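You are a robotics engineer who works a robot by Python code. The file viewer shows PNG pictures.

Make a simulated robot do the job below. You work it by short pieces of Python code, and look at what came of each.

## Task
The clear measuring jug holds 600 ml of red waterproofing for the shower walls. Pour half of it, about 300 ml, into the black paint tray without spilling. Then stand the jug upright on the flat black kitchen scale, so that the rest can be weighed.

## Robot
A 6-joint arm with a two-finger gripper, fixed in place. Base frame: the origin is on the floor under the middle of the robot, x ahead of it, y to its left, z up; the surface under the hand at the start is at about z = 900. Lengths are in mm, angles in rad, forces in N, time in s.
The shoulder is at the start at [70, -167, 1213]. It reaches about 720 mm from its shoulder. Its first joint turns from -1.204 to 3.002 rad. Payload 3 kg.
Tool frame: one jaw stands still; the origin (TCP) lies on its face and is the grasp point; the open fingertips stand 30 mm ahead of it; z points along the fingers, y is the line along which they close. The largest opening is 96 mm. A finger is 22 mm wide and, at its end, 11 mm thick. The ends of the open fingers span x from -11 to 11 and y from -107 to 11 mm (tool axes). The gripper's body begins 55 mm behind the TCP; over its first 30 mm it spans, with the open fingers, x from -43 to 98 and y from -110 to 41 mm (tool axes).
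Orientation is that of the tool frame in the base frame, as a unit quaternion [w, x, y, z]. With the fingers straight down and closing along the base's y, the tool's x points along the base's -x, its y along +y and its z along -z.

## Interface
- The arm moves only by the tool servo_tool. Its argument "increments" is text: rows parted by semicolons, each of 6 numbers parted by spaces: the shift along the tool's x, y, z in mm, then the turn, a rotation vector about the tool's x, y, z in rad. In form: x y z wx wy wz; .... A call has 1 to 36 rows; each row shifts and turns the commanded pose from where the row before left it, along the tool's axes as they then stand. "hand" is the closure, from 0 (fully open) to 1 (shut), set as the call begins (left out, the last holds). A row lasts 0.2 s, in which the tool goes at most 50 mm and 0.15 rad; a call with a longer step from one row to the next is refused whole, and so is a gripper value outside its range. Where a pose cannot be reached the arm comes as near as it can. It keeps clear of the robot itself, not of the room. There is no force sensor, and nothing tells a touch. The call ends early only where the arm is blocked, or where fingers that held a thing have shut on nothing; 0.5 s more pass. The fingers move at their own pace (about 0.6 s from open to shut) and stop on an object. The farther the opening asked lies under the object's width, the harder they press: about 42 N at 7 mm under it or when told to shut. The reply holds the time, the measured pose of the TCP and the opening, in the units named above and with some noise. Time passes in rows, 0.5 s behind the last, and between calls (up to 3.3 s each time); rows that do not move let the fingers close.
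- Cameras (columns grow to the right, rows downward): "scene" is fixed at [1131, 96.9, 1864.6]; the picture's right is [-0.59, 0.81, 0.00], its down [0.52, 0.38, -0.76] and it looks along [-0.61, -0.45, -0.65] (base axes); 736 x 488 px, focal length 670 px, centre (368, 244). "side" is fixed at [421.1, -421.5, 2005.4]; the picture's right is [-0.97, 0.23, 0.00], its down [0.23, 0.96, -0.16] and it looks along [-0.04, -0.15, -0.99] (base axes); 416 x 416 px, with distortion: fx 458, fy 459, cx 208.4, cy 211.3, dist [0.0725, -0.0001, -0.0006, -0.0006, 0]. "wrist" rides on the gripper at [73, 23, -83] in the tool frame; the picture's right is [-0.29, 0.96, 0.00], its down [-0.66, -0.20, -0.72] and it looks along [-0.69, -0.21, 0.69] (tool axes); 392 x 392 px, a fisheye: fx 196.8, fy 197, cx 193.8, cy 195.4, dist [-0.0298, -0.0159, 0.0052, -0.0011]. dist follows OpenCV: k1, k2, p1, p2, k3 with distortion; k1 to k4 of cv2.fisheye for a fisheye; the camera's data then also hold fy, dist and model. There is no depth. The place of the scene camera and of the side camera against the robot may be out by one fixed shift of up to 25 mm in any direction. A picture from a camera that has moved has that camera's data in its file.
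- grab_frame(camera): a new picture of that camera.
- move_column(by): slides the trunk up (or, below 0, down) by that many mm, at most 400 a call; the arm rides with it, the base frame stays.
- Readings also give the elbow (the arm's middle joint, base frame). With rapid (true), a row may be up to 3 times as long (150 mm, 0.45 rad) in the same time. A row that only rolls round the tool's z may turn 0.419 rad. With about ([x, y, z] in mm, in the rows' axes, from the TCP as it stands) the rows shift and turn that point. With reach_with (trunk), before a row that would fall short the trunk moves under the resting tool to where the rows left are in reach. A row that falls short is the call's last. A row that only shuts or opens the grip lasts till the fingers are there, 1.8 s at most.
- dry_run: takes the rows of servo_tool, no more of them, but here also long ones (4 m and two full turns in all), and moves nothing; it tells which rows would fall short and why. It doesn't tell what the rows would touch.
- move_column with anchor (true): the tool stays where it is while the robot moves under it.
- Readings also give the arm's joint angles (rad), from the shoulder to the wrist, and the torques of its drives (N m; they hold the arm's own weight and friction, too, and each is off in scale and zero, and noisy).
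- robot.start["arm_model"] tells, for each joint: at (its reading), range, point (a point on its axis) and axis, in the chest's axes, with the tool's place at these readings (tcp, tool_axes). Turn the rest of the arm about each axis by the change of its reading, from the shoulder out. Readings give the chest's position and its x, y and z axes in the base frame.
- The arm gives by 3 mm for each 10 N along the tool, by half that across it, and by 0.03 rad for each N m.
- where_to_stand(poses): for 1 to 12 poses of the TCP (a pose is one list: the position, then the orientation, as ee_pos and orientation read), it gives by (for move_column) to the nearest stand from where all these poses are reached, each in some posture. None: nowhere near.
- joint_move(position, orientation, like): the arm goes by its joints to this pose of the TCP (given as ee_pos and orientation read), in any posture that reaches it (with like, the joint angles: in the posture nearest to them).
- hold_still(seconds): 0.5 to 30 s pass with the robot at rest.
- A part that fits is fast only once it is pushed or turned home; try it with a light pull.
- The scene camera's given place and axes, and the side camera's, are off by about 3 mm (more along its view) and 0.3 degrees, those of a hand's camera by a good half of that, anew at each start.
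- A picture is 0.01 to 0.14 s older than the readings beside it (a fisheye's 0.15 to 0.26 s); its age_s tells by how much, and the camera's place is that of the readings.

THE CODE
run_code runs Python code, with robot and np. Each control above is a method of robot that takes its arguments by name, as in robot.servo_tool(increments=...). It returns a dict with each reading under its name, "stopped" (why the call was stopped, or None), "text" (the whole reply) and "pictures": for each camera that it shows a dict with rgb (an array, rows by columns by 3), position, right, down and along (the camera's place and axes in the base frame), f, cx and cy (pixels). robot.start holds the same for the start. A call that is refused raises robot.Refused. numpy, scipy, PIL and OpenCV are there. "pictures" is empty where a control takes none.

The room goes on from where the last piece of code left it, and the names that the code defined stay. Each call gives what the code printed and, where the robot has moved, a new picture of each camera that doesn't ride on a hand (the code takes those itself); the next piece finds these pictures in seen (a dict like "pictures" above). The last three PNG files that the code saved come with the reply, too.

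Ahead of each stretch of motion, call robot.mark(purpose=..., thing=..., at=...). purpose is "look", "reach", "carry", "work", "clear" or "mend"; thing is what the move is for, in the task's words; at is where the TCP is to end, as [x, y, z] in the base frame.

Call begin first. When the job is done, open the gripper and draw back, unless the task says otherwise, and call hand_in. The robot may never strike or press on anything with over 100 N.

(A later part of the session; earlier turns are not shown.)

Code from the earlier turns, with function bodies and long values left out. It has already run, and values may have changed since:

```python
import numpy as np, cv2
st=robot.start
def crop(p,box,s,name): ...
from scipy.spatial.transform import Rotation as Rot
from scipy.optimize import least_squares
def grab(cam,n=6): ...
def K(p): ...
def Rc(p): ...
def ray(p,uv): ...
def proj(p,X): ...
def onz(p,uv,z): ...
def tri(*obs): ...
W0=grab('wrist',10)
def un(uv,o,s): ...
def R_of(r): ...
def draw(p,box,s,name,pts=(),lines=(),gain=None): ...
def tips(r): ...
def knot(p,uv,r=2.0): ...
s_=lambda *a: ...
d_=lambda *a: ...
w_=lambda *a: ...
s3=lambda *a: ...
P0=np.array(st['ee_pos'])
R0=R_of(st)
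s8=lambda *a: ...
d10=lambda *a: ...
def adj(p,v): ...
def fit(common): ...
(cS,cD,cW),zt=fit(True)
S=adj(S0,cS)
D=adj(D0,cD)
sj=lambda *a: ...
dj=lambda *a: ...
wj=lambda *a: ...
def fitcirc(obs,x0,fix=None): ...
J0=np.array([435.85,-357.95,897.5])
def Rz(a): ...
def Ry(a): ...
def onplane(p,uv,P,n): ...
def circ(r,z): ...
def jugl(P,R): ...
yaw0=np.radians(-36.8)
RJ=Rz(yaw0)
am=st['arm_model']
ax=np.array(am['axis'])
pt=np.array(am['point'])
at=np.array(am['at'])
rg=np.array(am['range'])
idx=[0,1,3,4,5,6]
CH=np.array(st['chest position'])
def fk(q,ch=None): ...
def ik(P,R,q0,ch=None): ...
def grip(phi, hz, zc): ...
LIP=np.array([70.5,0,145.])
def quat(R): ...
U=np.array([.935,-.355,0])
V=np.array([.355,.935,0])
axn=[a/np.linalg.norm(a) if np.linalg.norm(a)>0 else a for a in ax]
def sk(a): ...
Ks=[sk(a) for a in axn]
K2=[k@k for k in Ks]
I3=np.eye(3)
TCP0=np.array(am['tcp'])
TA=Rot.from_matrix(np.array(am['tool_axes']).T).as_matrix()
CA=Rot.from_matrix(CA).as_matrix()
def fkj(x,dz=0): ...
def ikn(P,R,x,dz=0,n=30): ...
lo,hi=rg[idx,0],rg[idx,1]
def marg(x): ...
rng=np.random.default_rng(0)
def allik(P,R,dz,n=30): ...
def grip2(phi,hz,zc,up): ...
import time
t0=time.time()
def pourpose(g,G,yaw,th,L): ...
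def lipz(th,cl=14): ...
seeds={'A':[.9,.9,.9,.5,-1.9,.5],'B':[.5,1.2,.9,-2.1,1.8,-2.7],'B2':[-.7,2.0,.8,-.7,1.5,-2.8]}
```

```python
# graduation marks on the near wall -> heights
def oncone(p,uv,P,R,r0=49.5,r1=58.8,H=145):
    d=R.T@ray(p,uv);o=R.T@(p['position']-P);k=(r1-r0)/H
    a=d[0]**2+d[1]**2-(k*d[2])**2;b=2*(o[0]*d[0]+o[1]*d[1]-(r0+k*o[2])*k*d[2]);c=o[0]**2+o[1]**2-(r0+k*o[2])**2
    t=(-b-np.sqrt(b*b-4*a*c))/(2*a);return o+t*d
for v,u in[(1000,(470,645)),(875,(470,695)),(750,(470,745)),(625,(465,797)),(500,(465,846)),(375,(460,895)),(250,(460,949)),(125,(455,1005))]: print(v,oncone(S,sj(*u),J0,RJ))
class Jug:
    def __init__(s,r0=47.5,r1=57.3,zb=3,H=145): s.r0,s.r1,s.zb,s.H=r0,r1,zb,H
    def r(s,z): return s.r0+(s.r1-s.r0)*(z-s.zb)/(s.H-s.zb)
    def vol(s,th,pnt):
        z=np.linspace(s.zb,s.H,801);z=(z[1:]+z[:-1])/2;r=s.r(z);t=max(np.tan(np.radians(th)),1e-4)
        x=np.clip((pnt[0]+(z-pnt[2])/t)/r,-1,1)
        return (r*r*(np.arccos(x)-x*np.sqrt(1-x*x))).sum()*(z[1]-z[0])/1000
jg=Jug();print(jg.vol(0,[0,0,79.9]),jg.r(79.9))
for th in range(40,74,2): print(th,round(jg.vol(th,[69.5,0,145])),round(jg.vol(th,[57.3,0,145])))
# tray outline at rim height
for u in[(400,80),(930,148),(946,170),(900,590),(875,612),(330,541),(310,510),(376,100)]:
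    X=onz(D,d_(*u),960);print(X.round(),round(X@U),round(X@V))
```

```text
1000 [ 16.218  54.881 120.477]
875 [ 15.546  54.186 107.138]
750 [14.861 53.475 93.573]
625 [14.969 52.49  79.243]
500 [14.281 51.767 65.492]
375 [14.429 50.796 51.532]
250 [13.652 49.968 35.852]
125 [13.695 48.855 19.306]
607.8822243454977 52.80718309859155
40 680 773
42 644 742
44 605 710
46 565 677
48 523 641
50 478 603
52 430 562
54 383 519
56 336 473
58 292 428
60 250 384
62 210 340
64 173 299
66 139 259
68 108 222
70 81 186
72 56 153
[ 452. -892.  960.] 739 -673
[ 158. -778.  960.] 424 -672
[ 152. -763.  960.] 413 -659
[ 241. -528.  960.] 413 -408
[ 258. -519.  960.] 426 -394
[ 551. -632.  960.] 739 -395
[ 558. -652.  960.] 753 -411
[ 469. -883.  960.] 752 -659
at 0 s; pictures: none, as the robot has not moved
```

```python
aa=np.linspace(0,2*np.pi,48,endpoint=False)
JP=np.array([[ (50+9*z/145)*np.cos(a),(50+9*z/145)*np.sin(a),z] for z in np.linspace(0,145,30) for a in aa]+[LIP])
def lipz2(yaw,th,Lxy,cl=14):
    R=Rz(np.radians(yaw))@Ry(np.radians(th));X=(JP-LIP)@R.T+[Lxy[0],Lxy[1],0]
    u,v=X@U,X@V;m=(u>400)&(u<765)&(v<-384)
    return 961+cl-X[m,2].min()
for up in(0,1):
 for ph in(25,30,35,40):
  for hz in(62,76):
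    g,G=grip2(np.radians(ph),hz,-7,up);best=[]
    for yaw in range(-100,-50,5):
        L=U*636+V*-460
        x=np.array(seeds['A']);x[5]-=up*np.pi;ms=[];ss=[]
        for th in(55,60,65,55,45,38):
            x,e,s,ps=ikn(*pourpose(g,G,yaw,th,L+[0,0,lipz2(yaw,th,L)]),x,145);ms.append(marg(x) if e<.1 else -9);ss.append(s)
        if min(ms)>-.02: best.append((yaw,round(float(ms[1]),2),round(float(min(ms)),2),round(min(ss))))
    print(up,ph,hz,best)
g,G=grip2(np.radians(30),70,-7,0);x=np.array(seeds['A'])
for th in(65,60,55,50,45,40,35,30,20):
    z=lipz2(-78,th,L);x,e,s,ps=ikn(*pourpose(g,G,-78,th,L+[0,0,z]),x,145);print(th,round(z),x.round(2),round(e,1),round(s),ps[2].round(),ps[4].round())
```

```text
0 25 62 [(-95, 0.21, 0.21, 24), (-90, 0.16, 0.16, 33), (-85, 0.14, 0.13, 37), (-80, 0.13, 0.11, 38), (-75, 0.16, 0.11, 34)]
0 25 76 [(-95, 0.24, 0.22, 12), (-90, 0.18, 0.17, 26), (-85, 0.15, 0.15, 32), (-80, 0.13, 0.13, 34), (-75, 0.15, 0.11, 32)]
0 30 62 [(-95, 0.22, 0.21, 0), (-90, 0.16, 0.15, 23), (-85, 0.12, 0.12, 30), (-80, 0.1, 0.09, 33), (-75, 0.11, 0.07, 33)]
0 30 76 [(-90, 0.18, 0.16, 7), (-85, 0.13, 0.13, 21), (-80, 0.11, 0.11, 27), (-75, 0.1, 0.08, 30)]
0 35 62 [(-85, 0.11, 0.11, 17), (-80, 0.08, 0.08, 24), (-75, 0.07, 0.04, 28)]
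0 35 76 [(-80, 0.09, 0.09, 11), (-75, 0.06, 0.06, 19), (-70, 0.05, 0.04, 4)]
0 40 62 [(-75, 0.03, 0.03, 15), (-70, 0.01, 0.01, 15)]
0 40 76 []
1 25 62 [(-100, 0.19, 0.19, 30), (-95, 0.15, 0.15, 35), (-90, 0.13, 0.13, 38), (-85, 0.14, 0.12, 38), (-80, 0.17, 0.13, 36), (-75, 0.25, 0.16, 7)]
1 25 76 [(-100, 0.2, 0.2, 23), (-95, 0.16, 0.16, 30), (-90, 0.14, 0.14, 34), (-85, 0.14, 0.12, 35), (-80, 0.16, 0.12, 35)]
1 30 62 [(-100, 0.19, 0.19, 20), (-95, 0.14, 0.14, 28), (-90, 0.12, 0.12, 32), (-85, 0.12, 0.09, 34), (-80, 0.13, 0.09, 34), (-75, 0.18, 0.09, 2)]
1 30 76 [(-100, 0.21, 0.19, 5), (-95, 0.16, 0.15, 21), (-90, 0.13, 0.13, 27), (-85, 0.11, 0.11, 30), (-80, 0.12, 0.09, 31)]
1 35 62 [(-95, 0.14, 0.14, 18), (-90, 0.11, 0.11, 24), (-85, 0.09, 0.08, 28), (-80, 0.09, 0.05, 29), (-75, 0.11, 0.04, 8)]
1 35 76 [(-90, 0.12, 0.12, 14), (-85, 0.09, 0.09, 20), (-80, 0.08, 0.07, 23), (-75, 0.08, 0.04, 7)]
1 40 62 [(-90, 0.1, 0.1, 7), (-85, 0.07, 0.07, 17), (-80, 0.05, 0.04, 21), (-75, 0.05, 0.0, 14)]
1 40 76 [(-75, 0.03, 0.03, 10)]
65 1000 [ 0.78  0.81  0.95  0.64 -1.92  0.93] 0.0 31 [ 216. -357. 1249.] [ 416. -535. 1298.]
60 1008 [ 0.6   0.85  1.19  0.71 -1.9   1.06] 0.0 38 [ 190. -364. 1230.] [ 411. -510. 1296.]
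55 1020 [ 0.48  0.88  1.36  0.72 -1.87  1.16] 0.0 41 [ 171. -368. 1220.] [ 406. -486. 1293.]
50 1032 [ 0.38  0.88  1.49  0.69 -1.84  1.24] 0.0 41 [ 156. -370. 1213.] [ 401. -464. 1289.]
45 1045 [ 0.31  0.88  1.58  0.62 -1.82  1.3 ] 0.0 41 [ 146. -369. 1206.] [ 396. -442. 1284.]
40 1060 [ 0.26  0.85  1.65  0.52 -1.81  1.33] 0.0 42 [ 139. -365. 1197.] [ 392. -423. 1279.]
35 1078 [ 0.22  0.82  1.71  0.4  -1.81  1.34] 0.0 42 [ 136. -359. 1189.] [ 388. -405. 1276.]
30 1090 [ 0.19  0.77  1.73  0.26 -1.79  1.34] 0.0 46 [ 132. -350. 1178.] [ 385. -389. 1266.]
20 1104 [ 0.14  0.64  1.7  -0.04 -1.68  1.32] 0.0 60 [ 125. -324. 1152.] [ 379. -363. 1230.]
at 0 s; pictures: none, as the robot has not moved
```

```python
PHI=np.radians(34);g,G=grip2(PHI,65,-7,0)
Pg,Rg=J0+RJ@g,RJ@G;print(Pg,quat(Rg))
xg,e,s,ps=ikn(Pg,Rg,[-.45,0,1.9,-.8,-.8,1.],145);print(xg,e,s,ps.round())
for back,upz in[(30,20),(50,35),(70,47),(30,80),(50,80),(30,130),(50,130),(30,170),(15,170),(30,200),(10,200)]:
    P=Pg+RJ@[-back,5,upz];x,e,s,ps=ikn(P,Rg,xg,145);print(back,upz,P.round(),x.round(2),round(e,1),round(s),ps[2].round(),ps[4].round())
P=Pg+RJ@[-30,5,170];x1=ikn(P,Rg,xg,145)[0]
for t in np.linspace(0,1,11):
    p,R,_,ps=fkj(at[idx]*(1-t)+x1*t,145);print(p.round(),R[:,2].round(2),ps[2].round(),ps[4].round())
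L=U*636+V*-460
poses=[(P,Rg),(Pg,Rg)]+[pourpose(g,G,-79,th,L+[0,0,lipz2(-79,th,L)]) for th in(30,45,58,65)]+[(np.array([620,-480,917])+Rz(-.8)@g,Rz(-.8)@G)]
print(robot.where_to_stand(poses=[[*map(float,p),*quat(R)] for p,R in poses])['text'])
```

```text
[ 372.019 -297.71   958.586] [0.4454703040767849, 0.2787015573606827, 0.8378077904030875, -0.1481882466674176]
[-0.42   0.004  1.768 -0.891 -0.691  1.162] 0.030904449468592016 50.29528422626743 [[  69. -102. 1357.]
 [  69. -167. 1357.]
 [ -13. -168. 1106.]
 [  63. -168. 1061.]
 [ 246. -203. 1065.]
 [ 282. -231. 1034.]]
30 20 [ 351. -276.  979.] [-0.51 -0.12  1.91 -0.93 -0.69  1.06] 0.0 49 [ -33. -135. 1116.] [ 225. -181. 1085.]
50 35 [ 335. -264.  994.] [-0.57 -0.22  2.   -0.96 -0.67  0.98] 0.0 47 [ -47. -110. 1127.] [ 209. -169. 1100.]
70 47 [ 319. -252. 1006.] [-0.64 -0.34  2.08 -0.99 -0.62  0.9 ] 0.0 42 [ -58.  -80. 1142.] [ 193. -157. 1112.]
30 80 [ 351. -276. 1039.] [-0.49 -0.23  2.16 -0.79 -0.83  0.73] 0.0 61 [ -28. -107. 1119.] [ 225. -181. 1145.]
50 80 [ 335. -264. 1039.] [-0.56 -0.34  2.19 -0.84 -0.75  0.68] 0.0 54 [ -39.  -78. 1133.] [ 209. -169. 1145.]
30 130 [ 351. -276. 1089.] [-0.42 -0.35  2.34 -0.73 -0.97  0.46] 0.0 61 [  -7.  -77. 1121.] [ 225. -181. 1195.]
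50 130 [ 335. -264. 1089.] [-0.49 -0.53  2.38 -0.76 -0.86  0.34] 0.0 55 [ -13.  -34. 1144.] [ 209. -169. 1195.]
30 170 [ 351. -276. 1129.] [-0.32 -0.45  2.45 -0.72 -1.1   0.25] 0.0 48 [  22.  -52. 1124.] [ 225. -181. 1235.]
15 170 [ 363. -285. 1129.] [-0.28 -0.31  2.42 -0.68 -1.18  0.35] 0.0 52 [  27.  -87. 1109.] [ 237. -190. 1235.]
30 200 [ 351. -276. 1159.] [-0.2  -0.52  2.52 -0.75 -1.21  0.12] 0.0 42 [  50.  -37. 1128.] [ 225. -181. 1265.]
10 200 [ 367. -288. 1159.] [-0.16 -0.3   2.47 -0.68 -1.32  0.26] 0.0 47 [  57.  -89. 1105.] [ 241. -193. 1265.]
[ 273. -235. 1364.] [ 0. -0. -1.] [  38. -357. 1538.] [ 273. -235. 1554.]
[ 313. -190. 1337.] [ 0.14  0.35 -0.92] [  65. -399. 1482.] [ 287. -258. 1512.]
[ 344. -144. 1335.] [ 0.25  0.67 -0.7 ] [  86. -424. 1415.] [ 296. -272. 1467.]
[ 371. -114. 1353.] [ 0.37  0.86 -0.36] [  99. -429. 1341.] [ 301. -277. 1422.]
[ 395. -109. 1380.] [0.5  0.86 0.01] [ 103. -413. 1269.] [ 300. -274. 1378.]
[ 418. -134. 1398.] [0.65 0.69 0.31] [  97. -379. 1202.] [ 294. -265. 1338.]
[ 436. -180. 1394.] [0.8  0.37 0.47] [  84. -328. 1149.] [ 284. -251. 1305.]
[ 443. -234. 1358.] [0.91 0.   0.42] [  66. -265. 1112.] [ 271. -234. 1277.]
[ 432. -277. 1293.] [ 0.93 -0.32  0.19] [  47. -194. 1096.] [ 256. -216. 1257.]
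[ 401. -294. 1210.] [ 0.84 -0.51 -0.17] [  31. -121. 1100.] [ 240. -198. 1243.]
[ 351. -276. 1129.] [ 0.66 -0.5  -0.56] [  22.  -52. 1124.] [ 225. -181. 1235.]
by: None
at 0 s; pictures: scene, side
```

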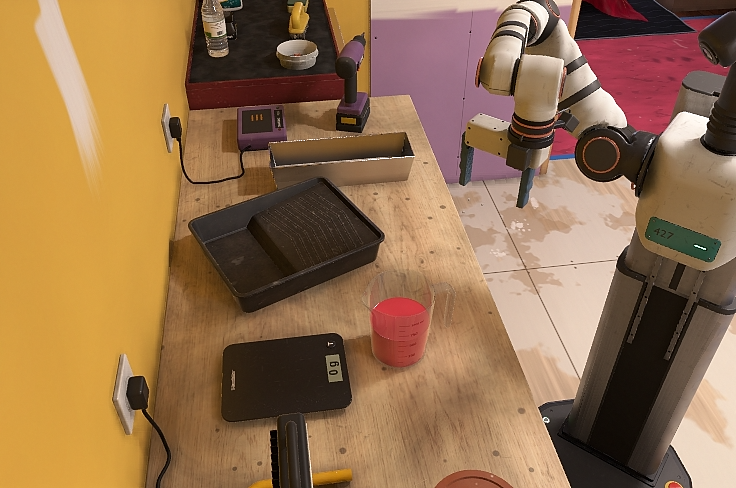

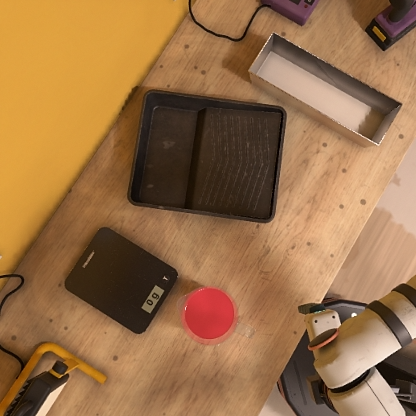

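```python
def wts(poses): return robot.where_to_stand(poses=[[*map(float,p),*quat(R)] for p,R in poses])['text']
for p in poses: print(p[0].round(),wts([p]))
print('all but first',wts(poses[1:]))
for up in(0,1):
  for ph in(25,30,34,40):
    g,G=grip2(np.radians(ph),65,-7,up);yw=-79-5*up
    ps_=[(J0+RJ@(g+[-25,0,15]),RJ@G),(J0+RJ@g,RJ@G)]+[pourpose(g,G,yw,th,L+[0,0,lipz2(yw,th,L)]) for th in(30,45,58,65)]+[(np.array([620,-480,917])+Rz(-.8)@g,Rz(-.8)@G)]
    print(up,ph,[wts([p]) for p in ps_],'ALL',wts(ps_),wts(ps_[1:]))
```

```text
[ 351. -276. 1129.] by: None
[ 372. -298.  959.] by: 0.0
[ 407. -479. 1096.] by: 0.0
[ 409. -486. 1096.] by: 100.0
[ 412. -502. 1101.] by: 100.0
[ 414. -514. 1106.] by: None
[ 566. -410.  978.] by: 0.0
all but first by: None
0 25 ['by: 100.0', 'by: 0.0', 'by: 0.0', 'by: 0.0', 'by: 100.0', 'by: 100.0', 'by: 0.0'] ALL by: 100.0 by: 0.0
0 30 ['by: 100.0', 'by: 0.0', 'by: 0.0', 'by: 0.0', 'by: 100.0', 'by: 100.0', 'by: 0.0'] ALL by: 100.0 by: 0.0
0 34 ['by: 100.0', 'by: 0.0', 'by: 0.0', 'by: 100.0', 'by: 100.0', 'by: None', 'by: 0.0'] ALL by: None by: None
0 40 ['by: -200.0', 'by: 0.0', 'by: 0.0', 'by: 100.0', 'by: 100.0', 'by: None', 'by: 0.0'] ALL by: None by: None
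1 25 ['by: 100.0', 'by: 0.0', 'by: 0.0', 'by: 0.0', 'by: 100.0', 'by: 100.0', 'by: 0.0'] ALL by: 100.0 by: 0.0
1 30 ['by: 100.0', 'by: 0.0', 'by: 0.0', 'by: 0.0', 'by: 100.0', 'by: 100.0', 'by: 0.0'] ALL by: 100.0 by: 0.0
1 34 ['by: 0.0', 'by: 0.0', 'by: 0.0', 'by: 0.0', 'by: 100.0', 'by: 100.0', 'by: 0.0'] ALL by: 100.0 by: 100.0
1 40 ['by: 0.0', 'by: 0.0', 'by: 0.0', 'by: 0.0', 'by: 100.0', 'by: None', 'by: 0.0'] ALL by: None by: None
at 0 s; pictures: scene, side
```

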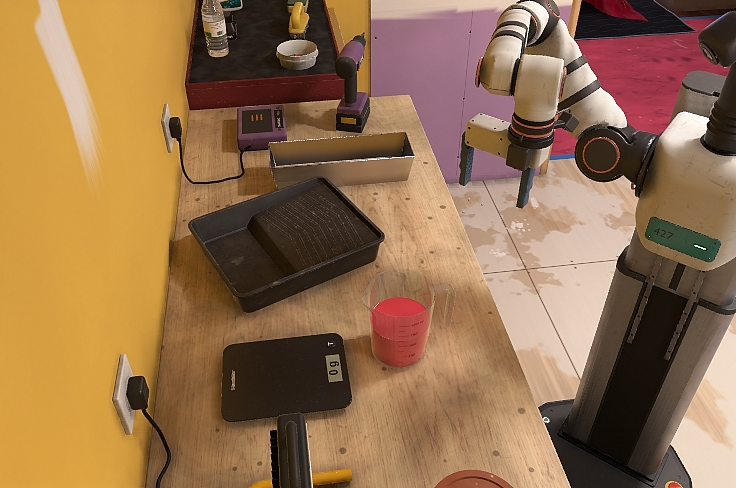

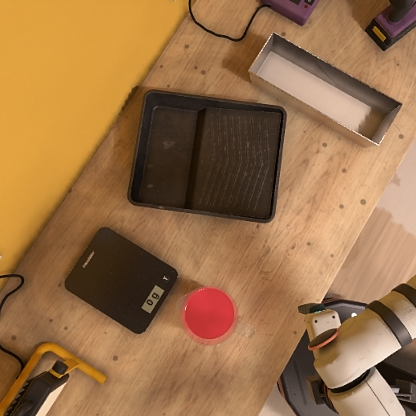

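```python
def allik2(P,R,dz,n=40,tol=-0.03):
    out=[]
    for _ in range(n):
        x,e,s,ps=ikn(P,R,rng.uniform(lo,hi),dz)
        x=(x+np.pi)%(2*np.pi)-np.pi
        if e<.1 and marg(x)>tol and not any(np.abs(x-o).max()<.05 for o in out): out.append(x)
    return out
for q1 in(-.5,-.3):
  for q2 in(.1,0,-.08,-.15,-.22,-.3):
    c=0
    for tr in range(60):
        x=np.array([q1,q2,rng.uniform(1.9,2.3),rng.uniform(-1,0),rng.uniform(-1.3,-.6),rng.uniform(-2.5,2.5)]);P,R,_,ps=fkj(x,0)
        if len(allik2(P,R,0,25))==1:
            print(x.round(2),ps[2].round(),wts([(P,R)]));c+=1
            if c==2:break
def rows_between(Pa,Ra,Pb,Rb): return np.r_[Ra.T@(Pb-Pa),Rot.from_matrix(Ra.T@Rb).as_rotvec()]
def txt(rows): return '; '.join(' '.join(f'{v:.3f}' if i<3 else f'{v:.5f}' for i,v in enumerate(r)) for r in rows)
g,G=grip2(np.radians(32),65,-7,0)
print(robot.dry_run(increments=txt([rows_between(P0,R0,J0+RJ@g,RJ@G)]))['text'])
```

```text
[-0.5   0.1   2.19 -0.29 -1.3  -0.47] [ -32. -193.  970.] by: 0.0
[-0.5   0.1   2.27 -0.32 -1.11  1.96] [ -32. -193.  970.] by: 0.0
[-0.5   0.    2.09 -0.53 -0.65 -1.52] [ -33. -167.  969.] by: 0.0
[-0.5   0.    2.29 -0.75 -1.18 -2.35] [ -33. -167.  969.] by: 0.0
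[-0.5  -0.08  1.95 -0.67 -1.14 -2.47] [ -32. -146.  969.] by: 100.0
[-0.5  -0.08  1.91 -0.42 -0.75 -1.97] [ -32. -146.  969.] by: 100.0
[-0.5  -0.15  2.27 -0.14 -0.81 -1.47] [ -31. -128.  971.] by: -300.0
[-0.5  -0.15  2.28 -0.72 -1.19  2.36] [ -31. -128.  971.] by: 100.0
[-0.5  -0.22  2.14 -0.56 -0.83  2.38] [ -30. -109.  974.] by: 100.0
[-0.5  -0.22  2.13 -0.77 -1.3   0.95] [ -30. -109.  974.] by: 100.0
[-0.5  -0.3   2.29 -0.06 -0.85  1.21] [-27. -89. 979.] by: -300.0
[-0.5  -0.3   2.24 -0.47 -0.75 -0.33] [-27. -89. 979.] by: 100.0
[-0.3   0.1   2.12 -0.57 -0.92 -1.04] [  18. -193.  954.] by: 0.0
[-0.3   0.1   1.97 -0.55 -0.69  1.93] [  18. -193.  954.] by: 0.0
[-0.3   0.    2.3  -0.82 -0.99  1.27] [  18. -167.  953.] by: 0.0
[-0.3   0.    2.05 -0.62 -0.8   1.43] [  18. -167.  953.] by: 0.0
[-0.3  -0.08  2.   -0.03 -0.62  1.01] [  18. -146.  954.] by: 0.0
[-0.3  -0.08  2.12 -0.01 -0.73 -2.26] [  18. -146.  954.] by: 0.0
[-0.3  -0.15  1.96 -0.39 -0.96  1.77] [  19. -128.  956.] by: 0.0
[-0.3  -0.15  2.05 -0.5  -0.74 -1.27] [  19. -128.  956.] by: 0.0
[-0.3  -0.22  2.2  -0.23 -0.69  1.76] [  20. -109.  959.] by: -100.0
[-0.3  -0.22  2.13 -0.74 -1.06 -2.06] [  20. -109.  959.] by: 100.0
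[-0.3  -0.3   2.08 -0.23 -0.91 -0.45] [ 21. -89. 964.] by: -100.0
[-0.3  -0.3   2.28 -0.21 -0.98  1.81] [ 21. -89. 964.] by: -100.0
would fall short: row 1 (row 1: the arm can't take that pose from this posture; short by 175.0 mm and 0.733 rad; another posture of the arm reaches the last pose; with reach_with the robot looks for a place from which the rows are in reach)
at 0 s; pictures: scene, side
```

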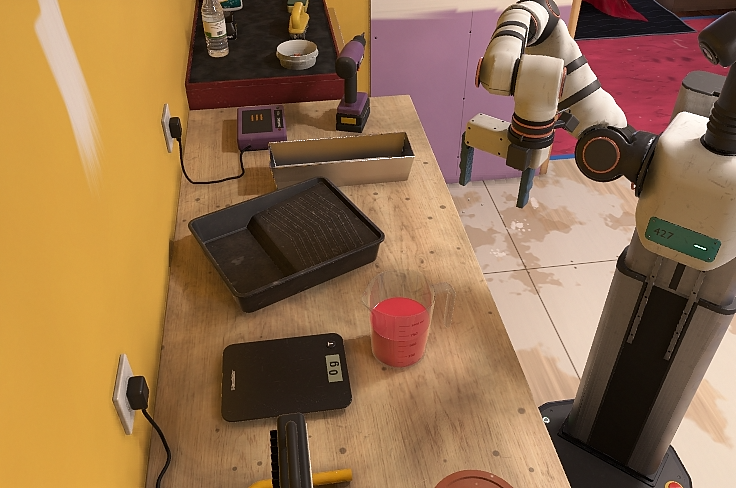

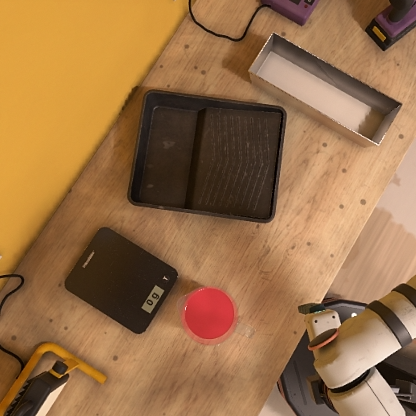

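```python
DZ=135
x=at[idx]
for dz in range(0,146,15):
    x,e,s,ps=ikn(fkj(at[idx])[0],R0,x,dz);print(dz,x.round(2),round(e,1),round(s))
    if dz==DZ: xa=x.copy()
PHI=np.radians(34);g,G=grip2(PHI,65,-9,1);Pg,Rg=J0+RJ@g,RJ@G
xg=ikn(Pg,Rg,[-.5,.1,1.9,-.8,-.8,-2],DZ)[0]
selfm=lambda x:x[1]+.75*(x[0]+.5)
def rep(n,P,R,x):
    x,e,s,ps=ikn(P,R,x,DZ);print(n,P.round(),x.round(2),'e',round(e,1),'sv',round(s),'m',round(marg(x),2),'self',round(selfm(x),2),'elb',ps[2].round());return x
for b,r,u,dy in[(0,0,0,0),(0,0,15,0),(0,0,30,0),(20,15,14,0),(45,25,35,0),(45,25,35,4),(50,30,90,5),(40,35,150,6),(35,35,185,6)]:
    x1=rep((b,r,u,dy),Pg+RJ@[-b,-r,u],Rz(np.radians(dy))@Rg,xg)
for xs in(at[idx],xa):
    A_,B_=fkj(xs,DZ)[0],fkj(x1,DZ)[0];d=(B_-A_)/np.linalg.norm(B_-A_)
    for t in np.linspace(0,1,11):
        p,R,_,ps=fkj(xs*(1-t)+x1*t,DZ);print(p.round(),R[:,2].round(2),ps[2].round(),round(np.linalg.norm(p-A_-d*np.clip((p-A_)@d,0,np.linalg.norm(B_-A_)))))
    print()
```

```text
0 [ 0.32  2.33  2.04 -0.76  1.56 -2.81] 0.0 70
15 [ 0.31  2.28  2.08 -0.81  1.54 -2.77] 0.0 63
30 [ 0.3   2.22  2.11 -0.86  1.53 -2.72] 0.0 57
45 [ 0.29  2.17  2.14 -0.92  1.52 -2.68] 0.0 51
60 [ 0.27  2.11  2.17 -0.98  1.51 -2.64] 0.0 45
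75 [ 0.25  2.05  2.19 -1.04  1.51 -2.6 ] 0.0 39
90 [ 0.23  1.99  2.22 -1.1   1.51 -2.56] 0.0 33
105 [ 0.2   1.93  2.24 -1.17  1.52 -2.52] 0.0 28
120 [ 0.18  1.86  2.25 -1.24  1.53 -2.49] 0.0 23
135 [ 0.15  1.79  2.27 -1.31  1.54 -2.47] 0.0 17
(0, 0, 0, 0) [ 361. -315.  957.] [-0.47  0.08  1.83 -0.82 -0.72 -1.98] e 0.0 sv 53 m 0.48 self 0.1 elb [ -25. -188. 1101.]
(0, 0, 15, 0) [ 361. -315.  972.] [-0.48  0.08  1.9  -0.77 -0.76 -2.04] e 0.0 sv 56 m 0.48 self 0.1 elb [ -27. -187. 1102.]
(0, 0, 30, 0) [ 361. -315.  987.] [-0.48  0.08  1.97 -0.73 -0.8  -2.11] e 0.0 sv 60 m 0.48 self 0.09 elb [ -27. -186. 1102.]
(20, 15, 14, 0) [ 336. -315.  971.] [-0.58  0.1   1.95 -0.81 -0.73 -1.97] e 0.0 sv 53 m 0.5 self 0.04 elb [ -51. -192. 1113.]
(45, 25, 35, 0) [ 310. -308.  992.] [-0.69  0.06  2.09 -0.82 -0.75 -2.01] e 0.0 sv 52 m 0.42 self -0.08 elb [ -77. -184. 1128.]
(45, 25, 35, 4) [ 310. -308.  992.] [-0.73  0.13  2.1  -0.77 -0.7  -2.01] e 0.0 sv 47 m 0.41 self -0.04 elb [ -84. -200. 1134.]
(50, 30, 90, 5) [ 303. -309. 1047.] [-0.8   0.19  2.35 -0.64 -0.86 -2.15] e 0.0 sv 35 m 0.16 self -0.03 elb [ -96. -217. 1147.]
(40, 35, 150, 6) [ 308. -319. 1107.] [-0.91  0.74  2.56 -0.53 -1.16 -1.76] e 20.1 sv 12 m -0.04 self 0.44 elb [ -82. -251. 1148.]
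(35, 35, 185, 6) [ 312. -322. 1142.] [-0.69  0.38  2.68 -0.36 -1.23 -2.29] e 41.4 sv 10 m -0.17 self 0.23 elb [ -48. -360. 1211.]
[ 273. -235. 1354.] [ 0. -0. -1.] [  38. -357. 1528.] 0
[ 306. -187. 1320.] [ 0.09  0.31 -0.95] [  65. -388. 1490.] 62
[ 329. -138. 1307.] [ 0.17  0.6  -0.78] [  85. -411. 1445.] 118
[ 350. -102. 1312.] [ 0.28  0.8  -0.53] [  96. -425. 1393.] 158
[ 372.  -88. 1325.] [ 0.42  0.87 -0.26] [  96. -429. 1339.] 180
[ 395.  -98. 1335.] [ 0.6   0.8  -0.02] [  86. -423. 1287.] 184
[ 415. -131. 1331.] [0.79 0.6  0.11] [  66. -407. 1239.] 176
[ 424. -178. 1305.] [0.94 0.33 0.1 ] [  38. -382. 1198.] 157
[ 414. -228. 1258.] [ 1.    0.04 -0.05] [   5. -349. 1167.] 124
[ 380. -269. 1198.] [ 0.94 -0.2  -0.29] [ -31. -309. 1148.] 72
[ 320. -293. 1135.] [ 0.75 -0.34 -0.57] [ -65. -263. 1142.] 0

[ 273. -235. 1219.] [-0.  0. -1.] [  88. -423. 1409.] 0
[ 281. -161. 1210.] [ 0.05  0.38 -0.92] [  95. -428. 1370.] 76
[ 289.  -98. 1229.] [ 0.12  0.69 -0.71] [  96. -429. 1331.] 138
[ 303.  -61. 1267.] [ 0.22  0.88 -0.41] [  91. -424. 1292.] 184
[ 326.  -53. 1308.] [ 0.39  0.92 -0.1 ] [  80. -414. 1255.] 210
[ 355.  -76. 1337.] [0.59 0.8  0.14] [  63. -399. 1222.] 215
[ 383. -121. 1343.] [0.79 0.56 0.25] [  41. -379. 1193.] 202
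[ 400. -177. 1319.] [0.94 0.27 0.2 ] [  16. -355. 1170.] 172
[ 398. -231. 1269.] [ 1.   -0.02  0.01] [ -11. -328. 1154.] 135
[ 371. -273. 1204.] [ 0.93 -0.23 -0.27] [ -38. -297. 1144.] 78
[ 320. -293. 1135.] [ 0.75 -0.34 -0.57] [ -65. -263. 1142.] 0
at 0 s; pictures: none, as the robot has not moved
```

```python
def appr(b,r,u,dy=0,dp=0): return Pg+RJ@[-b,-r,u],Rz(np.radians(dy))@RJ@Ry(np.radians(dp))@G
for a in[(10,8,15),(15,12,40),(16,12,70),(18,12,100),(18,12,100,0,8),(16,12,130,0,10),(10,12,160,0,14),(0,12,180,0,16),(-20,12,190,0,10),(10,12,180,0,20),(10,12,180,5,20),(10,16,180,8,16)]:
    x1=rep(a,*appr(*a),xg)
x1=ikn(*appr(5,12,180,3,18),xg,DZ)[0];print(x1)
for xs in(at[idx],xa):
    A_,B_=fkj(xs,DZ)[0],fkj(x1,DZ)[0];d=(B_-A_)/np.linalg.norm(B_-A_)
    for t in np.linspace(0,1,11):
        p,R,_,ps=fkj(xs*(1-t)+x1*t,DZ);print(p.round(),R[:,2].round(2),ps[2].round(),round(np.linalg.norm(p-A_-d*np.clip((p-A_)@d,0,np.linalg.norm(B_-A_)))))
    print()
```

```text
(10, 8, 15) [ 349. -315.  972.] [-0.53  0.09  1.93 -0.79 -0.75 -2.01] e 0.0 sv 55 m 0.49 self 0.07 elb [ -39. -190. 1107.]
(15, 12, 40) [ 342. -315.  997.] [-0.56  0.09  2.05 -0.73 -0.82 -2.1 ] e 0.0 sv 60 m 0.46 self 0.04 elb [ -47. -190. 1111.]
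(16, 12, 70) [ 341. -315. 1027.] [-0.56  0.08  2.18 -0.66 -0.91 -2.21] e 0.0 sv 65 m 0.33 self 0.04 elb [ -47. -189. 1111.]
(18, 12, 100) [ 340. -314. 1057.] [-0.55  0.07  2.3  -0.61 -1.01 -2.31] e 0.0 sv 55 m 0.21 self 0.03 elb [ -44. -185. 1109.]
(18, 12, 100, 0, 8) [ 340. -314. 1057.] [-0.48  0.14  2.36 -0.43 -1.24 -2.39] e 0.0 sv 46 m 0.16 self 0.16 elb [ -26. -203. 1104.]
(16, 12, 130, 0, 10) [ 341. -315. 1087.] [-0.4   0.21  2.45 -0.35 -1.44 -2.42] e 0.0 sv 33 m 0.06 self 0.28 elb [  -7. -222. 1100.]
(10, 12, 160, 0, 14) [ 346. -318. 1117.] [-0.3   0.41  2.53 -0.15 -1.69 -2.32] e 0.0 sv 18 m -0.01 self 0.56 elb [  24. -271. 1109.]
(0, 12, 180, 0, 16) [ 354. -324. 1137.] [-0.28  0.72  2.56  0.11 -1.77 -2.07] e 2.6 sv 4 m -0.05 self 0.88 elb [  37. -366. 1176.]
(-20, 12, 190, 0, 10) [ 370. -336. 1147.] [-0.33  0.83  2.53  0.06 -1.65 -1.97] e 0.2 sv 0 m -0.01 self 0.96 elb [  39. -361. 1171.]
(10, 12, 180, 0, 20) [ 346. -318. 1137.] [-0.39  1.06  2.63  0.39 -1.73 -1.72] e 10.5 sv 2 m -0.12 self 1.15 elb [  50. -329. 1140.]
(10, 12, 180, 5, 20) [ 346. -318. 1137.] [-0.05  0.18  2.59  0.   -2.17 -2.61] e 58.0 sv 2 m -0.17 self 0.51 elb [  50. -331. 1142.]
(10, 16, 180, 8, 16) [ 344. -322. 1137.] [-0.22  0.3   2.66  0.11 -2.07 -2.48] e 95.4 sv 7 m -0.15 self 0.51 elb [  24. -354. 1167.]
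[-0.475  1.187  2.648  0.43  -1.636 -1.636]
[ 273. -235. 1354.] [ 0. -0. -1.] [  38. -357. 1528.] 0
[ 309. -179. 1337.] [ 0.13  0.31 -0.94] [  58. -376. 1507.] 68
[ 341. -131. 1340.] [ 0.25  0.58 -0.77] [  75. -393. 1483.] 125
[ 373. -102. 1355.] [ 0.39  0.75 -0.54] [  88. -407. 1456.] 166
[ 407. -100. 1369.] [ 0.55  0.77 -0.32] [  96. -417. 1426.] 191
[ 440. -122. 1369.] [ 0.73  0.66 -0.18] [ 100. -425. 1394.] 203
[ 464. -161. 1345.] [ 0.88  0.46 -0.16] [  99. -429. 1362.] 202
[ 470. -206. 1299.] [ 0.94  0.22 -0.26] [  93. -429. 1331.] 184
[ 451. -247. 1236.] [ 0.89 -0.01 -0.46] [  83. -426. 1300.] 144
[ 405. -277. 1172.] [ 0.71 -0.18 -0.68] [  68. -420. 1272.] 80
[ 337. -295. 1118.] [ 0.42 -0.3  -0.86] [  49. -410. 1247.] 0

[ 273. -235. 1219.] [-0.  0. -1.] [  88. -423. 1409.] 0
[ 282. -159. 1224.] [ 0.06  0.38 -0.92] [  93. -426. 1392.] 77
[ 296.  -99. 1256.] [ 0.14  0.69 -0.71] [  96. -428. 1374.] 143
[ 320.  -66. 1299.] [ 0.27  0.86 -0.44] [  97. -429. 1357.] 193
[ 355.  -65. 1338.] [ 0.45  0.87 -0.18] [  96. -429. 1339.] 224
[ 396.  -91. 1356.] [ 0.67  0.74 -0.03] [  93. -428. 1322.] 234
[ 431. -136. 1344.] [ 0.85  0.52 -0.02] [  88. -427. 1305.] 225
[ 449. -188. 1302.] [ 0.95  0.26 -0.17] [  81. -424. 1289.] 201
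[ 440. -235. 1240.] [ 0.91  0.02 -0.41] [  72. -420. 1274.] 156
[ 401. -271. 1173.] [ 0.73 -0.17 -0.66] [  61. -416. 1260.] 85
[ 337. -295. 1118.] [ 0.42 -0.3  -0.86] [  49. -410. 1247.] 0
at 0 s; pictures: none, as the robot has not moved
```

```python
out=[]
for b in(15,0,-15,-30,-45):
  for r in(0,12,25,40):
    for dy in(-6,0,6):
      for dp in(-24,-16,-8,0,6):
        P,R=appr(b,r,175,dy,dp);x,e,s,ps=ikn(P,R,xg,DZ)
        if e<.1 and marg(x)>.06 and selfm(x)>.05 and s>25:
            xs=at[idx];A_=fkj(xs,DZ)[0];d=(P-A_)/np.linalg.norm(P-A_)
            dev=max(np.linalg.norm(p-A_-d*np.clip((p-A_)@d,0,np.linalg.norm(P-A_))) for p in[fkj(xs*(1-t)+x*t,DZ)[0] for t in np.linspace(0,1,15)])
            out.append((b,r,dy,dp));
            if b>=-15: print(b,r,dy,dp,x.round(2),round(marg(x),2),round(selfm(x),2),round(s),round(dev))
```

```text
15 0 6 -24 [-0.69  0.25  2.29 -1.1  -0.73 -1.79] 0.22 0.11 32 176
15 12 0 -24 [-0.66  0.18  2.29 -1.14 -0.79 -1.81] 0.23 0.06 39 182
15 12 6 -24 [-0.76  0.42  2.3  -1.1  -0.82 -1.63] 0.21 0.23 30 180
15 25 0 -24 [-0.73  0.34  2.3  -1.12 -0.87 -1.68] 0.22 0.16 37 185
15 25 0 -16 [-0.67  0.25  2.41 -0.86 -0.94 -2.01] 0.11 0.12 28 185
15 40 -6 -24 [-0.7   0.29  2.29 -1.13 -0.95 -1.69] 0.22 0.14 43 190
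15 40 -6 -16 [-0.65  0.24  2.39 -0.9  -1.02 -1.97] 0.12 0.12 34 188
15 40 0 -24 [-0.82  0.55  2.31 -1.09 -0.99 -1.5 ] 0.21 0.31 30 190
0 0 -6 0 [-0.23 -0.07  2.41 -0.65 -1.37 -2.59] 0.1 0.14 50 192
0 0 -6 6 [-0.15  0.01  2.43 -0.54 -1.56 -2.59] 0.09 0.27 44 199
0 0 0 -24 [-0.56  0.12  2.24 -1.1  -0.77 -1.91] 0.27 0.08 43 179
0 0 0 -8 [-0.4   0.    2.42 -0.65 -1.1  -2.49] 0.09 0.08 44 184
0 0 6 -24 [-0.65  0.32  2.27 -1.04 -0.76 -1.79] 0.25 0.21 34 176
0 0 6 -16 [-0.58  0.22  2.38 -0.74 -0.87 -2.17] 0.13 0.16 30 179
0 12 -6 -24 [-0.53  0.09  2.23 -1.15 -0.85 -1.89] 0.29 0.06 52 184
0 12 -6 -8 [-0.38 -0.01  2.4  -0.74 -1.15 -2.42] 0.12 0.08 50 186
0 12 -6 0 [-0.28  0.05  2.44 -0.58 -1.4  -2.5 ] 0.07 0.22 42 191
0 12 0 -24 [-0.62  0.25  2.26 -1.08 -0.83 -1.81] 0.26 0.16 42 182
0 12 0 -16 [-0.55  0.16  2.36 -0.82 -0.93 -2.15] 0.15 0.13 38 183
0 12 0 -8 [-0.47  0.16  2.44 -0.61 -1.13 -2.35] 0.07 0.18 34 185
0 12 6 -24 [-0.72  0.49  2.27 -1.04 -0.85 -1.62] 0.24 0.33 31 179
0 25 -6 -24 [-0.58  0.2   2.25 -1.11 -0.91 -1.81] 0.27 0.14 50 187
0 25 -6 -16 [-0.52  0.14  2.34 -0.88 -1.   -2.1 ] 0.17 0.12 45 186
0 25 -6 -8 [-0.44  0.14  2.42 -0.69 -1.19 -2.29] 0.09 0.18 40 187
0 25 0 -24 [-0.68  0.4   2.27 -1.06 -0.9  -1.68] 0.24 0.26 38 185
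0 25 0 -16 [-0.63  0.36  2.37 -0.81 -0.99 -1.96] 0.14 0.26 29 186
0 40 -6 -24 [-0.66  0.36  2.26 -1.08 -0.98 -1.69] 0.25 0.24 44 190
0 40 -6 -16 [-0.61  0.33  2.36 -0.85 -1.08 -1.93] 0.15 0.25 34 189
0 40 -6 -8 [-0.55  0.37  2.45 -0.63 -1.25 -2.08] 0.07 0.33 26 189
0 40 0 -24 [-0.78  0.62  2.28 -1.03 -1.02 -1.49] 0.23 0.41 29 189
-15 0 -6 -24 [-0.44  0.06  2.18 -1.13 -0.85 -1.95] 0.34 0.1 55 183
-15 0 -6 -16 [-0.38 -0.01  2.27 -0.91 -0.96 -2.25] 0.25 0.08 61 186
-15 0 -6 -8 [-0.29 -0.02  2.33 -0.73 -1.17 -2.44] 0.18 0.14 58 190
-15 0 -6 0 [-0.2   0.04  2.37 -0.59 -1.41 -2.52] 0.14 0.27 50 198
-15 0 -6 6 [-0.13  0.11  2.39 -0.48 -1.59 -2.52] 0.13 0.39 44 206
-15 0 0 -24 [-0.52  0.19  2.21 -1.04 -0.81 -1.91] 0.3 0.18 46 179
-15 0 0 -16 [-0.45  0.12  2.31 -0.79 -0.93 -2.23] 0.2 0.16 47 182
-15 0 0 -8 [-0.36  0.12  2.39 -0.6  -1.15 -2.41] 0.13 0.22 44 187
-15 0 0 0 [-0.27  0.18  2.43 -0.45 -1.39 -2.48] 0.08 0.35 37 194
-15 0 0 6 [-0.21  0.26  2.44 -0.32 -1.56 -2.47] 0.07 0.48 32 202
-15 0 6 -24 [-0.6   0.38  2.23 -0.99 -0.79 -1.78] 0.28 0.31 36 176
-15 0 6 -16 [-0.55  0.32  2.34 -0.71 -0.91 -2.1 ] 0.17 0.29 31 180
-15 0 6 -8 [-0.47  0.34  2.42 -0.49 -1.12 -2.28] 0.09 0.36 27 185
-15 12 -6 -24 [-0.49  0.15  2.2  -1.1  -0.89 -1.89] 0.32 0.16 55 185
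-15 12 -6 -16 [-0.42  0.09  2.29 -0.87 -1.   -2.17] 0.22 0.15 56 187
-15 12 -6 -8 [-0.34  0.09  2.36 -0.69 -1.2  -2.35] 0.15 0.21 50 190
-15 12 -6 0 [-0.25  0.16  2.4  -0.52 -1.43 -2.42] 0.11 0.35 42 197
-15 12 -6 6 [-0.19  0.24  2.42 -0.39 -1.6  -2.42] 0.09 0.47 35 204
-15 12 0 -24 [-0.57  0.31  2.23 -1.03 -0.86 -1.81] 0.29 0.26 44 182
-15 12 0 -16 [-0.51  0.26  2.33 -0.77 -0.97 -2.1 ] 0.19 0.25 39 184
-15 12 0 -8 [-0.44  0.27  2.41 -0.57 -1.17 -2.27] 0.11 0.32 34 187
-15 12 6 -24 [-0.68  0.55  2.24 -0.99 -0.87 -1.61] 0.27 0.41 31 179
-15 25 -6 -24 [-0.54  0.26  2.21 -1.06 -0.94 -1.81] 0.3 0.24 52 187
-15 25 -6 -16 [-0.48  0.22  2.31 -0.83 -1.05 -2.07] 0.2 0.24 47 188
-15 25 -6 -8 [-0.41  0.24  2.38 -0.63 -1.23 -2.23] 0.13 0.31 39 190
-15 25 -6 0 [-0.33  0.33  2.43 -0.44 -1.45 -2.27] 0.08 0.45 30 196
-15 25 0 -24 [-0.64  0.46  2.24 -1.01 -0.93 -1.67] 0.28 0.36 38 185
-15 25 0 -16 [-0.6   0.45  2.34 -0.76 -1.03 -1.91] 0.17 0.38 29 186
-15 40 -6 -24 [-0.61  0.42  2.23 -1.02 -1.01 -1.69] 0.28 0.33 45 190
-15 40 -6 -16 [-0.57  0.42  2.33 -0.79 -1.11 -1.9 ] 0.19 0.36 34 190
-15 40 0 -24 [-0.74  0.68  2.25 -0.98 -1.03 -1.48] 0.27 0.49 28 189
at 0 s; pictures: none, as the robot has not moved
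```

```python
from scipy.interpolate import CubicSpline,PchipInterpolator
sm=lambda t:(lambda t:t**3*(10-15*t+6*t*t))(np.clip(t,0,1))
ss=lambda t:(lambda t:t*t*(3-2*t))(np.clip(t,0,1))
def jugR(yaw,th): return Rz(np.radians(yaw))@Ry(np.radians(th))
def tool(B,yaw,th): R=jugR(yaw,th);return B+R@g,R@G
def check(path,x,name,every=0):
    ms=[];sv=[];sf=[];es=[];dq=[];el=[]
    for i,(P,R) in enumerate(path):
        x2,e,s,ps=ikn(P,R,x,DZ);dq.append(np.abs(x2-x).max());x=x2;ms.append(marg(x));sv.append(s);sf.append(selfm(x));es.append(e);el.append(ps[2][2])
        if every and i%every==0: print('   ',P.round(),x.round(2),round(s))
    print(name,'marg %.2f sv %.0f self %.2f err %.1f dq %.2f elbz %.0f'%(min(ms),min(sv),min(sf),max(es),max(dq),min(el)),x.round(2));return x
def trayclear(path):
    out=[]
    for P,R in path:
        Rj=R@G.T;X=(JP-g)@Rj.T+P;u,v=X@U,X@V
        d=np.sqrt(np.clip(np.maximum(412-u,u-753),0,None)**2+np.clip(np.maximum(-673-v,v+394),0,None)**2+np.clip(X[:,2]-961,0,None)**2);out.append(d.min())
    return np.round(out)
keys=np.array([[5,22,175,-4,-14],[17,18,115,-2,-6],[17,14,60,0,-1],[14,11,20,0,0]])
fa=PchipInterpolator([0,.38,.73,1],keys)
desc=[appr(*fa(ss(t))) for t in np.linspace(0,1,10)[1:]]
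x1=rep('way',*appr(*keys[0]),xg);x=check(desc,x1,'descent')
YP=-85;L=U*638+V*-462
def base_for(th,yaw=None,cl=14):
    yaw=YP if yaw is None else yaw
    return L+[0,0,lipz2(yaw,th,L,cl)]-jugR(yaw,th)@LIP
B1=base_for(36);y0=np.degrees(yaw0);B0=J0+[0,0,20]
carry=[tool(np.r_[(B0+(B1-B0)*ss(t))[:2],B0[2]+(B1-B0)[2]*ss(t*1.5)],y0+(YP-y0)*ss(t),36*ss((t-.3)/.7)) for t in np.linspace(0,1,26)]
x=check(carry,xg,'carry',3);print(trayclear(carry))
pour=[tool(base_for(th),YP,th) for th in np.linspace(36,66,16)]
x=check(pour,x,'pour',3);print(trayclear(pour));x=check(pour[::-1],x,'back')
SC=np.array([622,-481,917.]);YS=-48;B2=SC+[0,0,15]
tos=[tool(np.r_[(B1+(B2-B1)*ss(t*1.15))[:2],B1[2]+(B2-B1)[2]*ss((t-.5)*2)],YP+(YS-YP)*ss(t*1.15),36*(1-ss(t*1.6))) for t in np.linspace(0,1,26)]
x=check(tos,x,'to scale',3);print(trayclear(tos))
```

```text
way [ 344. -329. 1132.] [-0.53  0.12  2.39 -0.82 -1.01 -2.18] e 0.0 sv 41 m 0.13 self 0.09 elb [ -40. -198. 1109.]
descent marg 0.13 sv 42 self 0.01 err 0.0 dq 0.08 elbz 1109 [-0.55  0.09  1.96 -0.78 -0.76 -2.02]
    [ 361. -315.  977.] [-0.48  0.08  1.92 -0.76 -0.77 -2.06] 58
    [ 362. -319.  984.] [-0.46  0.08  1.94 -0.76 -0.82 -2.06] 61
    [ 365. -329.  999.] [-0.42  0.08  1.97 -0.75 -0.94 -2.05] 69
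    [ 370. -345. 1019.] [-0.33  0.1   1.99 -0.73 -1.12 -2.04] 78
    [ 380. -370. 1045.] [-0.17  0.2   2.   -0.57 -1.41 -2.05] 78
    [ 391. -401. 1068.] [ 0.    0.39  1.96 -0.29 -1.7  -1.98] 65
    [ 400. -436. 1079.] [ 0.14  0.59  1.85  0.04 -1.84 -1.85] 53
    [ 405. -466. 1086.] [ 0.25  0.73  1.71  0.3  -1.87 -1.77] 48
    [ 407. -483. 1089.] [ 0.32  0.78  1.61  0.42 -1.87 -1.75] 47
carry marg 0.14 sv 47 self 0.09 err 0.0 dq 0.11 elbz 1088 [ 0.32  0.78  1.6   0.42 -1.87 -1.75]
[161. 160. 158. 155. 151. 146. 140. 133. 126. 118. 110. 101.  93.  84.
  76.  68.  60.  52.  44.  37.  31.  26.  21.  18.  17.  16.]
    [ 407. -484. 1089.] [ 0.32  0.78  1.6   0.42 -1.87 -1.75] 47
    [ 407. -487. 1088.] [ 0.36  0.83  1.54  0.56 -1.87 -1.76] 44
    [ 408. -492. 1090.] [ 0.42  0.86  1.45  0.68 -1.88 -1.8 ] 43
    [ 409. -499. 1094.] [ 0.51  0.87  1.32  0.75 -1.9  -1.87] 40
    [ 409. -508. 1098.] [ 0.65  0.85  1.13  0.75 -1.93 -1.98] 36
    [ 410. -519. 1104.] [ 0.88  0.81  0.82  0.65 -1.94 -2.15] 24
pour marg 0.07 sv 24 self 1.40 err 0.0 dq 0.13 elbz 1179 [ 0.88  0.81  0.82  0.65 -1.94 -2.15]
[16. 16. 17. 16. 17. 17. 16. 17. 17. 17. 16. 17. 16. 17. 16. 17.]
back marg 0.07 sv 24 self 1.40 err 0.0 dq 0.13 elbz 1179 [ 0.32  0.78  1.6   0.42 -1.87 -1.75]
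    [ 407. -484. 1089.] [ 0.32  0.78  1.6   0.42 -1.87 -1.75] 47
    [ 416. -477. 1087.] [ 0.34  0.7   1.6   0.28 -1.86 -1.81] 53
    [ 437. -460. 1080.] [ 0.35  0.53  1.57 -0.02 -1.77 -1.93] 69
    [ 464. -442. 1069.] [ 0.34  0.37  1.52 -0.32 -1.57 -2.02] 85
    [ 492. -429. 1058.] [ 0.32  0.28  1.43 -0.52 -1.32 -2.04] 88
    [ 520. -424. 1045.] [ 0.33  0.25  1.31 -0.6  -1.1  -2.04] 79
    [ 544. -424. 1026.] [ 0.38  0.25  1.17 -0.59 -0.94 -2.06] 69
    [ 557. -424. 1006.] [ 0.42  0.24  1.03 -0.62 -0.82 -2.04] 60
    [ 557. -424.  993.] [ 0.43  0.24  0.96 -0.65 -0.77 -1.99] 55
to scale marg 0.14 sv 47 self 0.87 err 0.0 dq 0.11 elbz 1115 [ 0.43  0.24  0.96 -0.66 -0.76 -1.99]
[ 16.  16.  18.  21.  25.  30.  35.  41.  47.  54.  61.  68.  76.  83.
  89.  94.  99. 103. 107. 110. 112. 114. 114. 113. 113. 113.]
at 0 s; pictures: none, as the robot has not moved
```

```python
keys=np.array([[5,22,175,-4,-14],[16,19,115,-1,-5],[16,15,60,1,0],[13,11,18,0,0]])
Pw,Rw=appr(*keys[0]);x1=ikn(Pw,Rw,xg,DZ)[0]
fl=lambda v:[float(a) for a in v]
robot.mark(purpose='reach',thing='clear measuring jug (its handle)',at=fl(Pg))
r=robot.move_column(by=DZ);print(r['text'])
like=np.zeros(7);like[idx]=x1
r=robot.joint_move(position=fl(Pw),orientation=quat(Rw),like=fl(like));print(r['text'])
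W1=grab('wrist',4)
draw(W1,(0,0,392,392),3,'a.png',lines=jugl(J0,RJ))
```

```text
t: 2.2
ee_pos: [272.9, -239.0, 1352.7]
orientation: [0.0, -0.001, 1.0, 0.001]
grip_width: 96.1
joint angles: [0.323, 2.328, 0.0, 2.042, -0.761, 1.559, -2.806]
joint torques: [4.33, 6.69, 0.02, -4.2, 0.72, 0.17, -0.03]
elbow: [38.5, -359.1, 1526.2]
trunk travel left (down, up): [-925.0, 15.0]
chest position: [0.7, -3.8, 1347.0]
chest axes: [[1.0, 0.0, 0.0], [0.0, 1.0, 0.0024], [0.0, -0.0024, 1.0]]
t: 6.6
ee_pos: [344.3, -328.8, 1132.8]
orientation: [0.201, 0.766, -0.288, 0.538]
grip_width: 96.1
joint angles: [-0.531, 0.091, 0.0, 2.384, -0.836, -0.991, -2.196]
joint torques: [1.64, 1.87, 0.08, 6.41, -1.0, 0.72, 0.22]
elbow: [-39.6, -193.2, 1111.6]
trunk travel left (down, up): [-925.0, 15.0]
chest position: [0.5, -2.8, 1348.7]
chest axes: [[1.0, 0.0, 0.0003], [0.0, 1.0, 0.0014], [-0.0003, -0.0014, 1.0]]
at 7 s; pictures: scene, side, a.png
```

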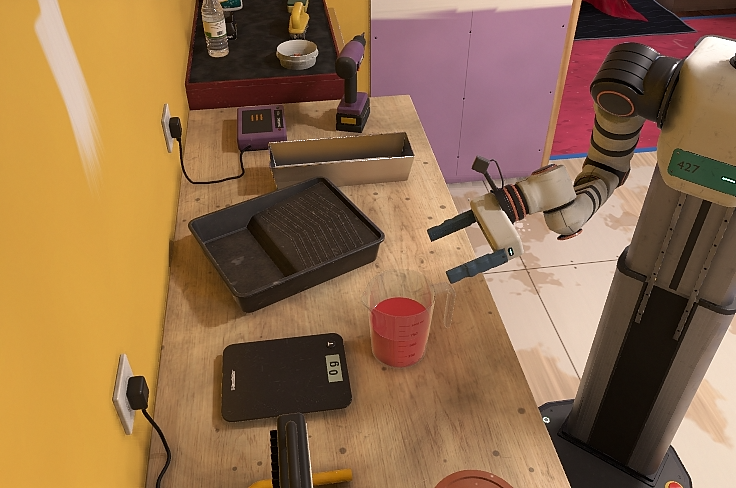

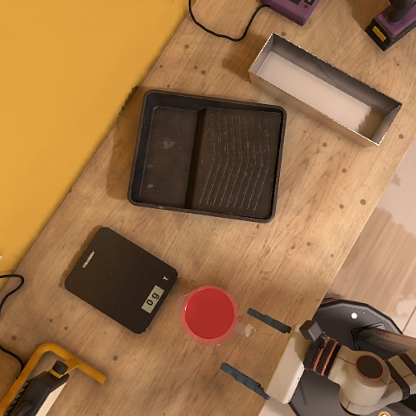

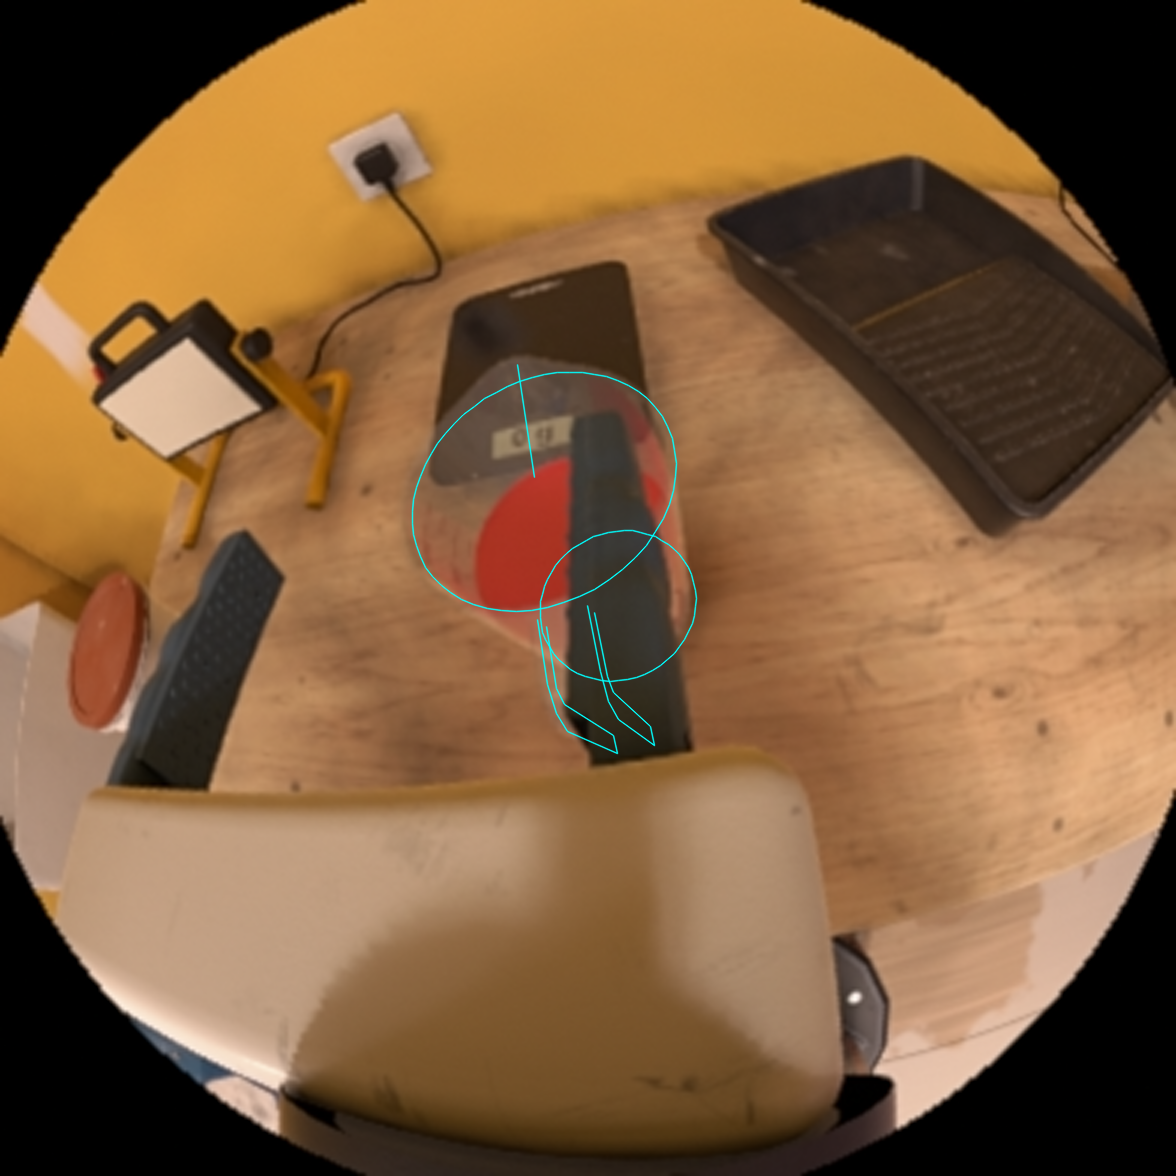

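```python
cmd=[Pw.copy(),Rw.copy()]
def mkrows(path,start=None):
    Pa,Ra=cmd if start is None else start;rows=[]
    for P,R in path: rows.append(rows_between(Pa,Ra,P,R));Pa,Ra=P,R
    return rows
def dry(path): return robot.dry_run(increments=txt(mkrows(path)))['text']
fa=PchipInterpolator([0,.38,.73,1],keys)
desc=[appr(*fa(ss(t))) for t in np.linspace(0,1,11)[1:]]
print(dry(desc+[(Pg,Rg)]+carry[::3]+pour[::3]+[pour[8]]+tos[::4]+[tool(SC,YS,0)]))
def gS(n=6): return adj(grab('scene',n),cS)
def gD(n=6): return adj(grab('side',n),cD)
# wrist mount correction, kept in camera axes
cWl=np.r_[Rc(W0).T@cW[:3],Rc(W0).T@cW[3:]]
def gW(n=4):
    p=grab('wrist',n);return adj(p,np.r_[Rc(p)@cWl[:3],Rc(p)@cWl[3:]])
S1=gS();D1=gD()
draw(S1,(355,200,505,375),7,'a.png',lines=tips(r))
draw(D1,(170,278,300,400),8,'b.png',lines=tips(r))
draw(S1,(355,262,465,375),10,'c.png',gain=1.8)
```

```text
every row is in reach
at 7 s; pictures: scene, side, a.png, b.png, c.png
```

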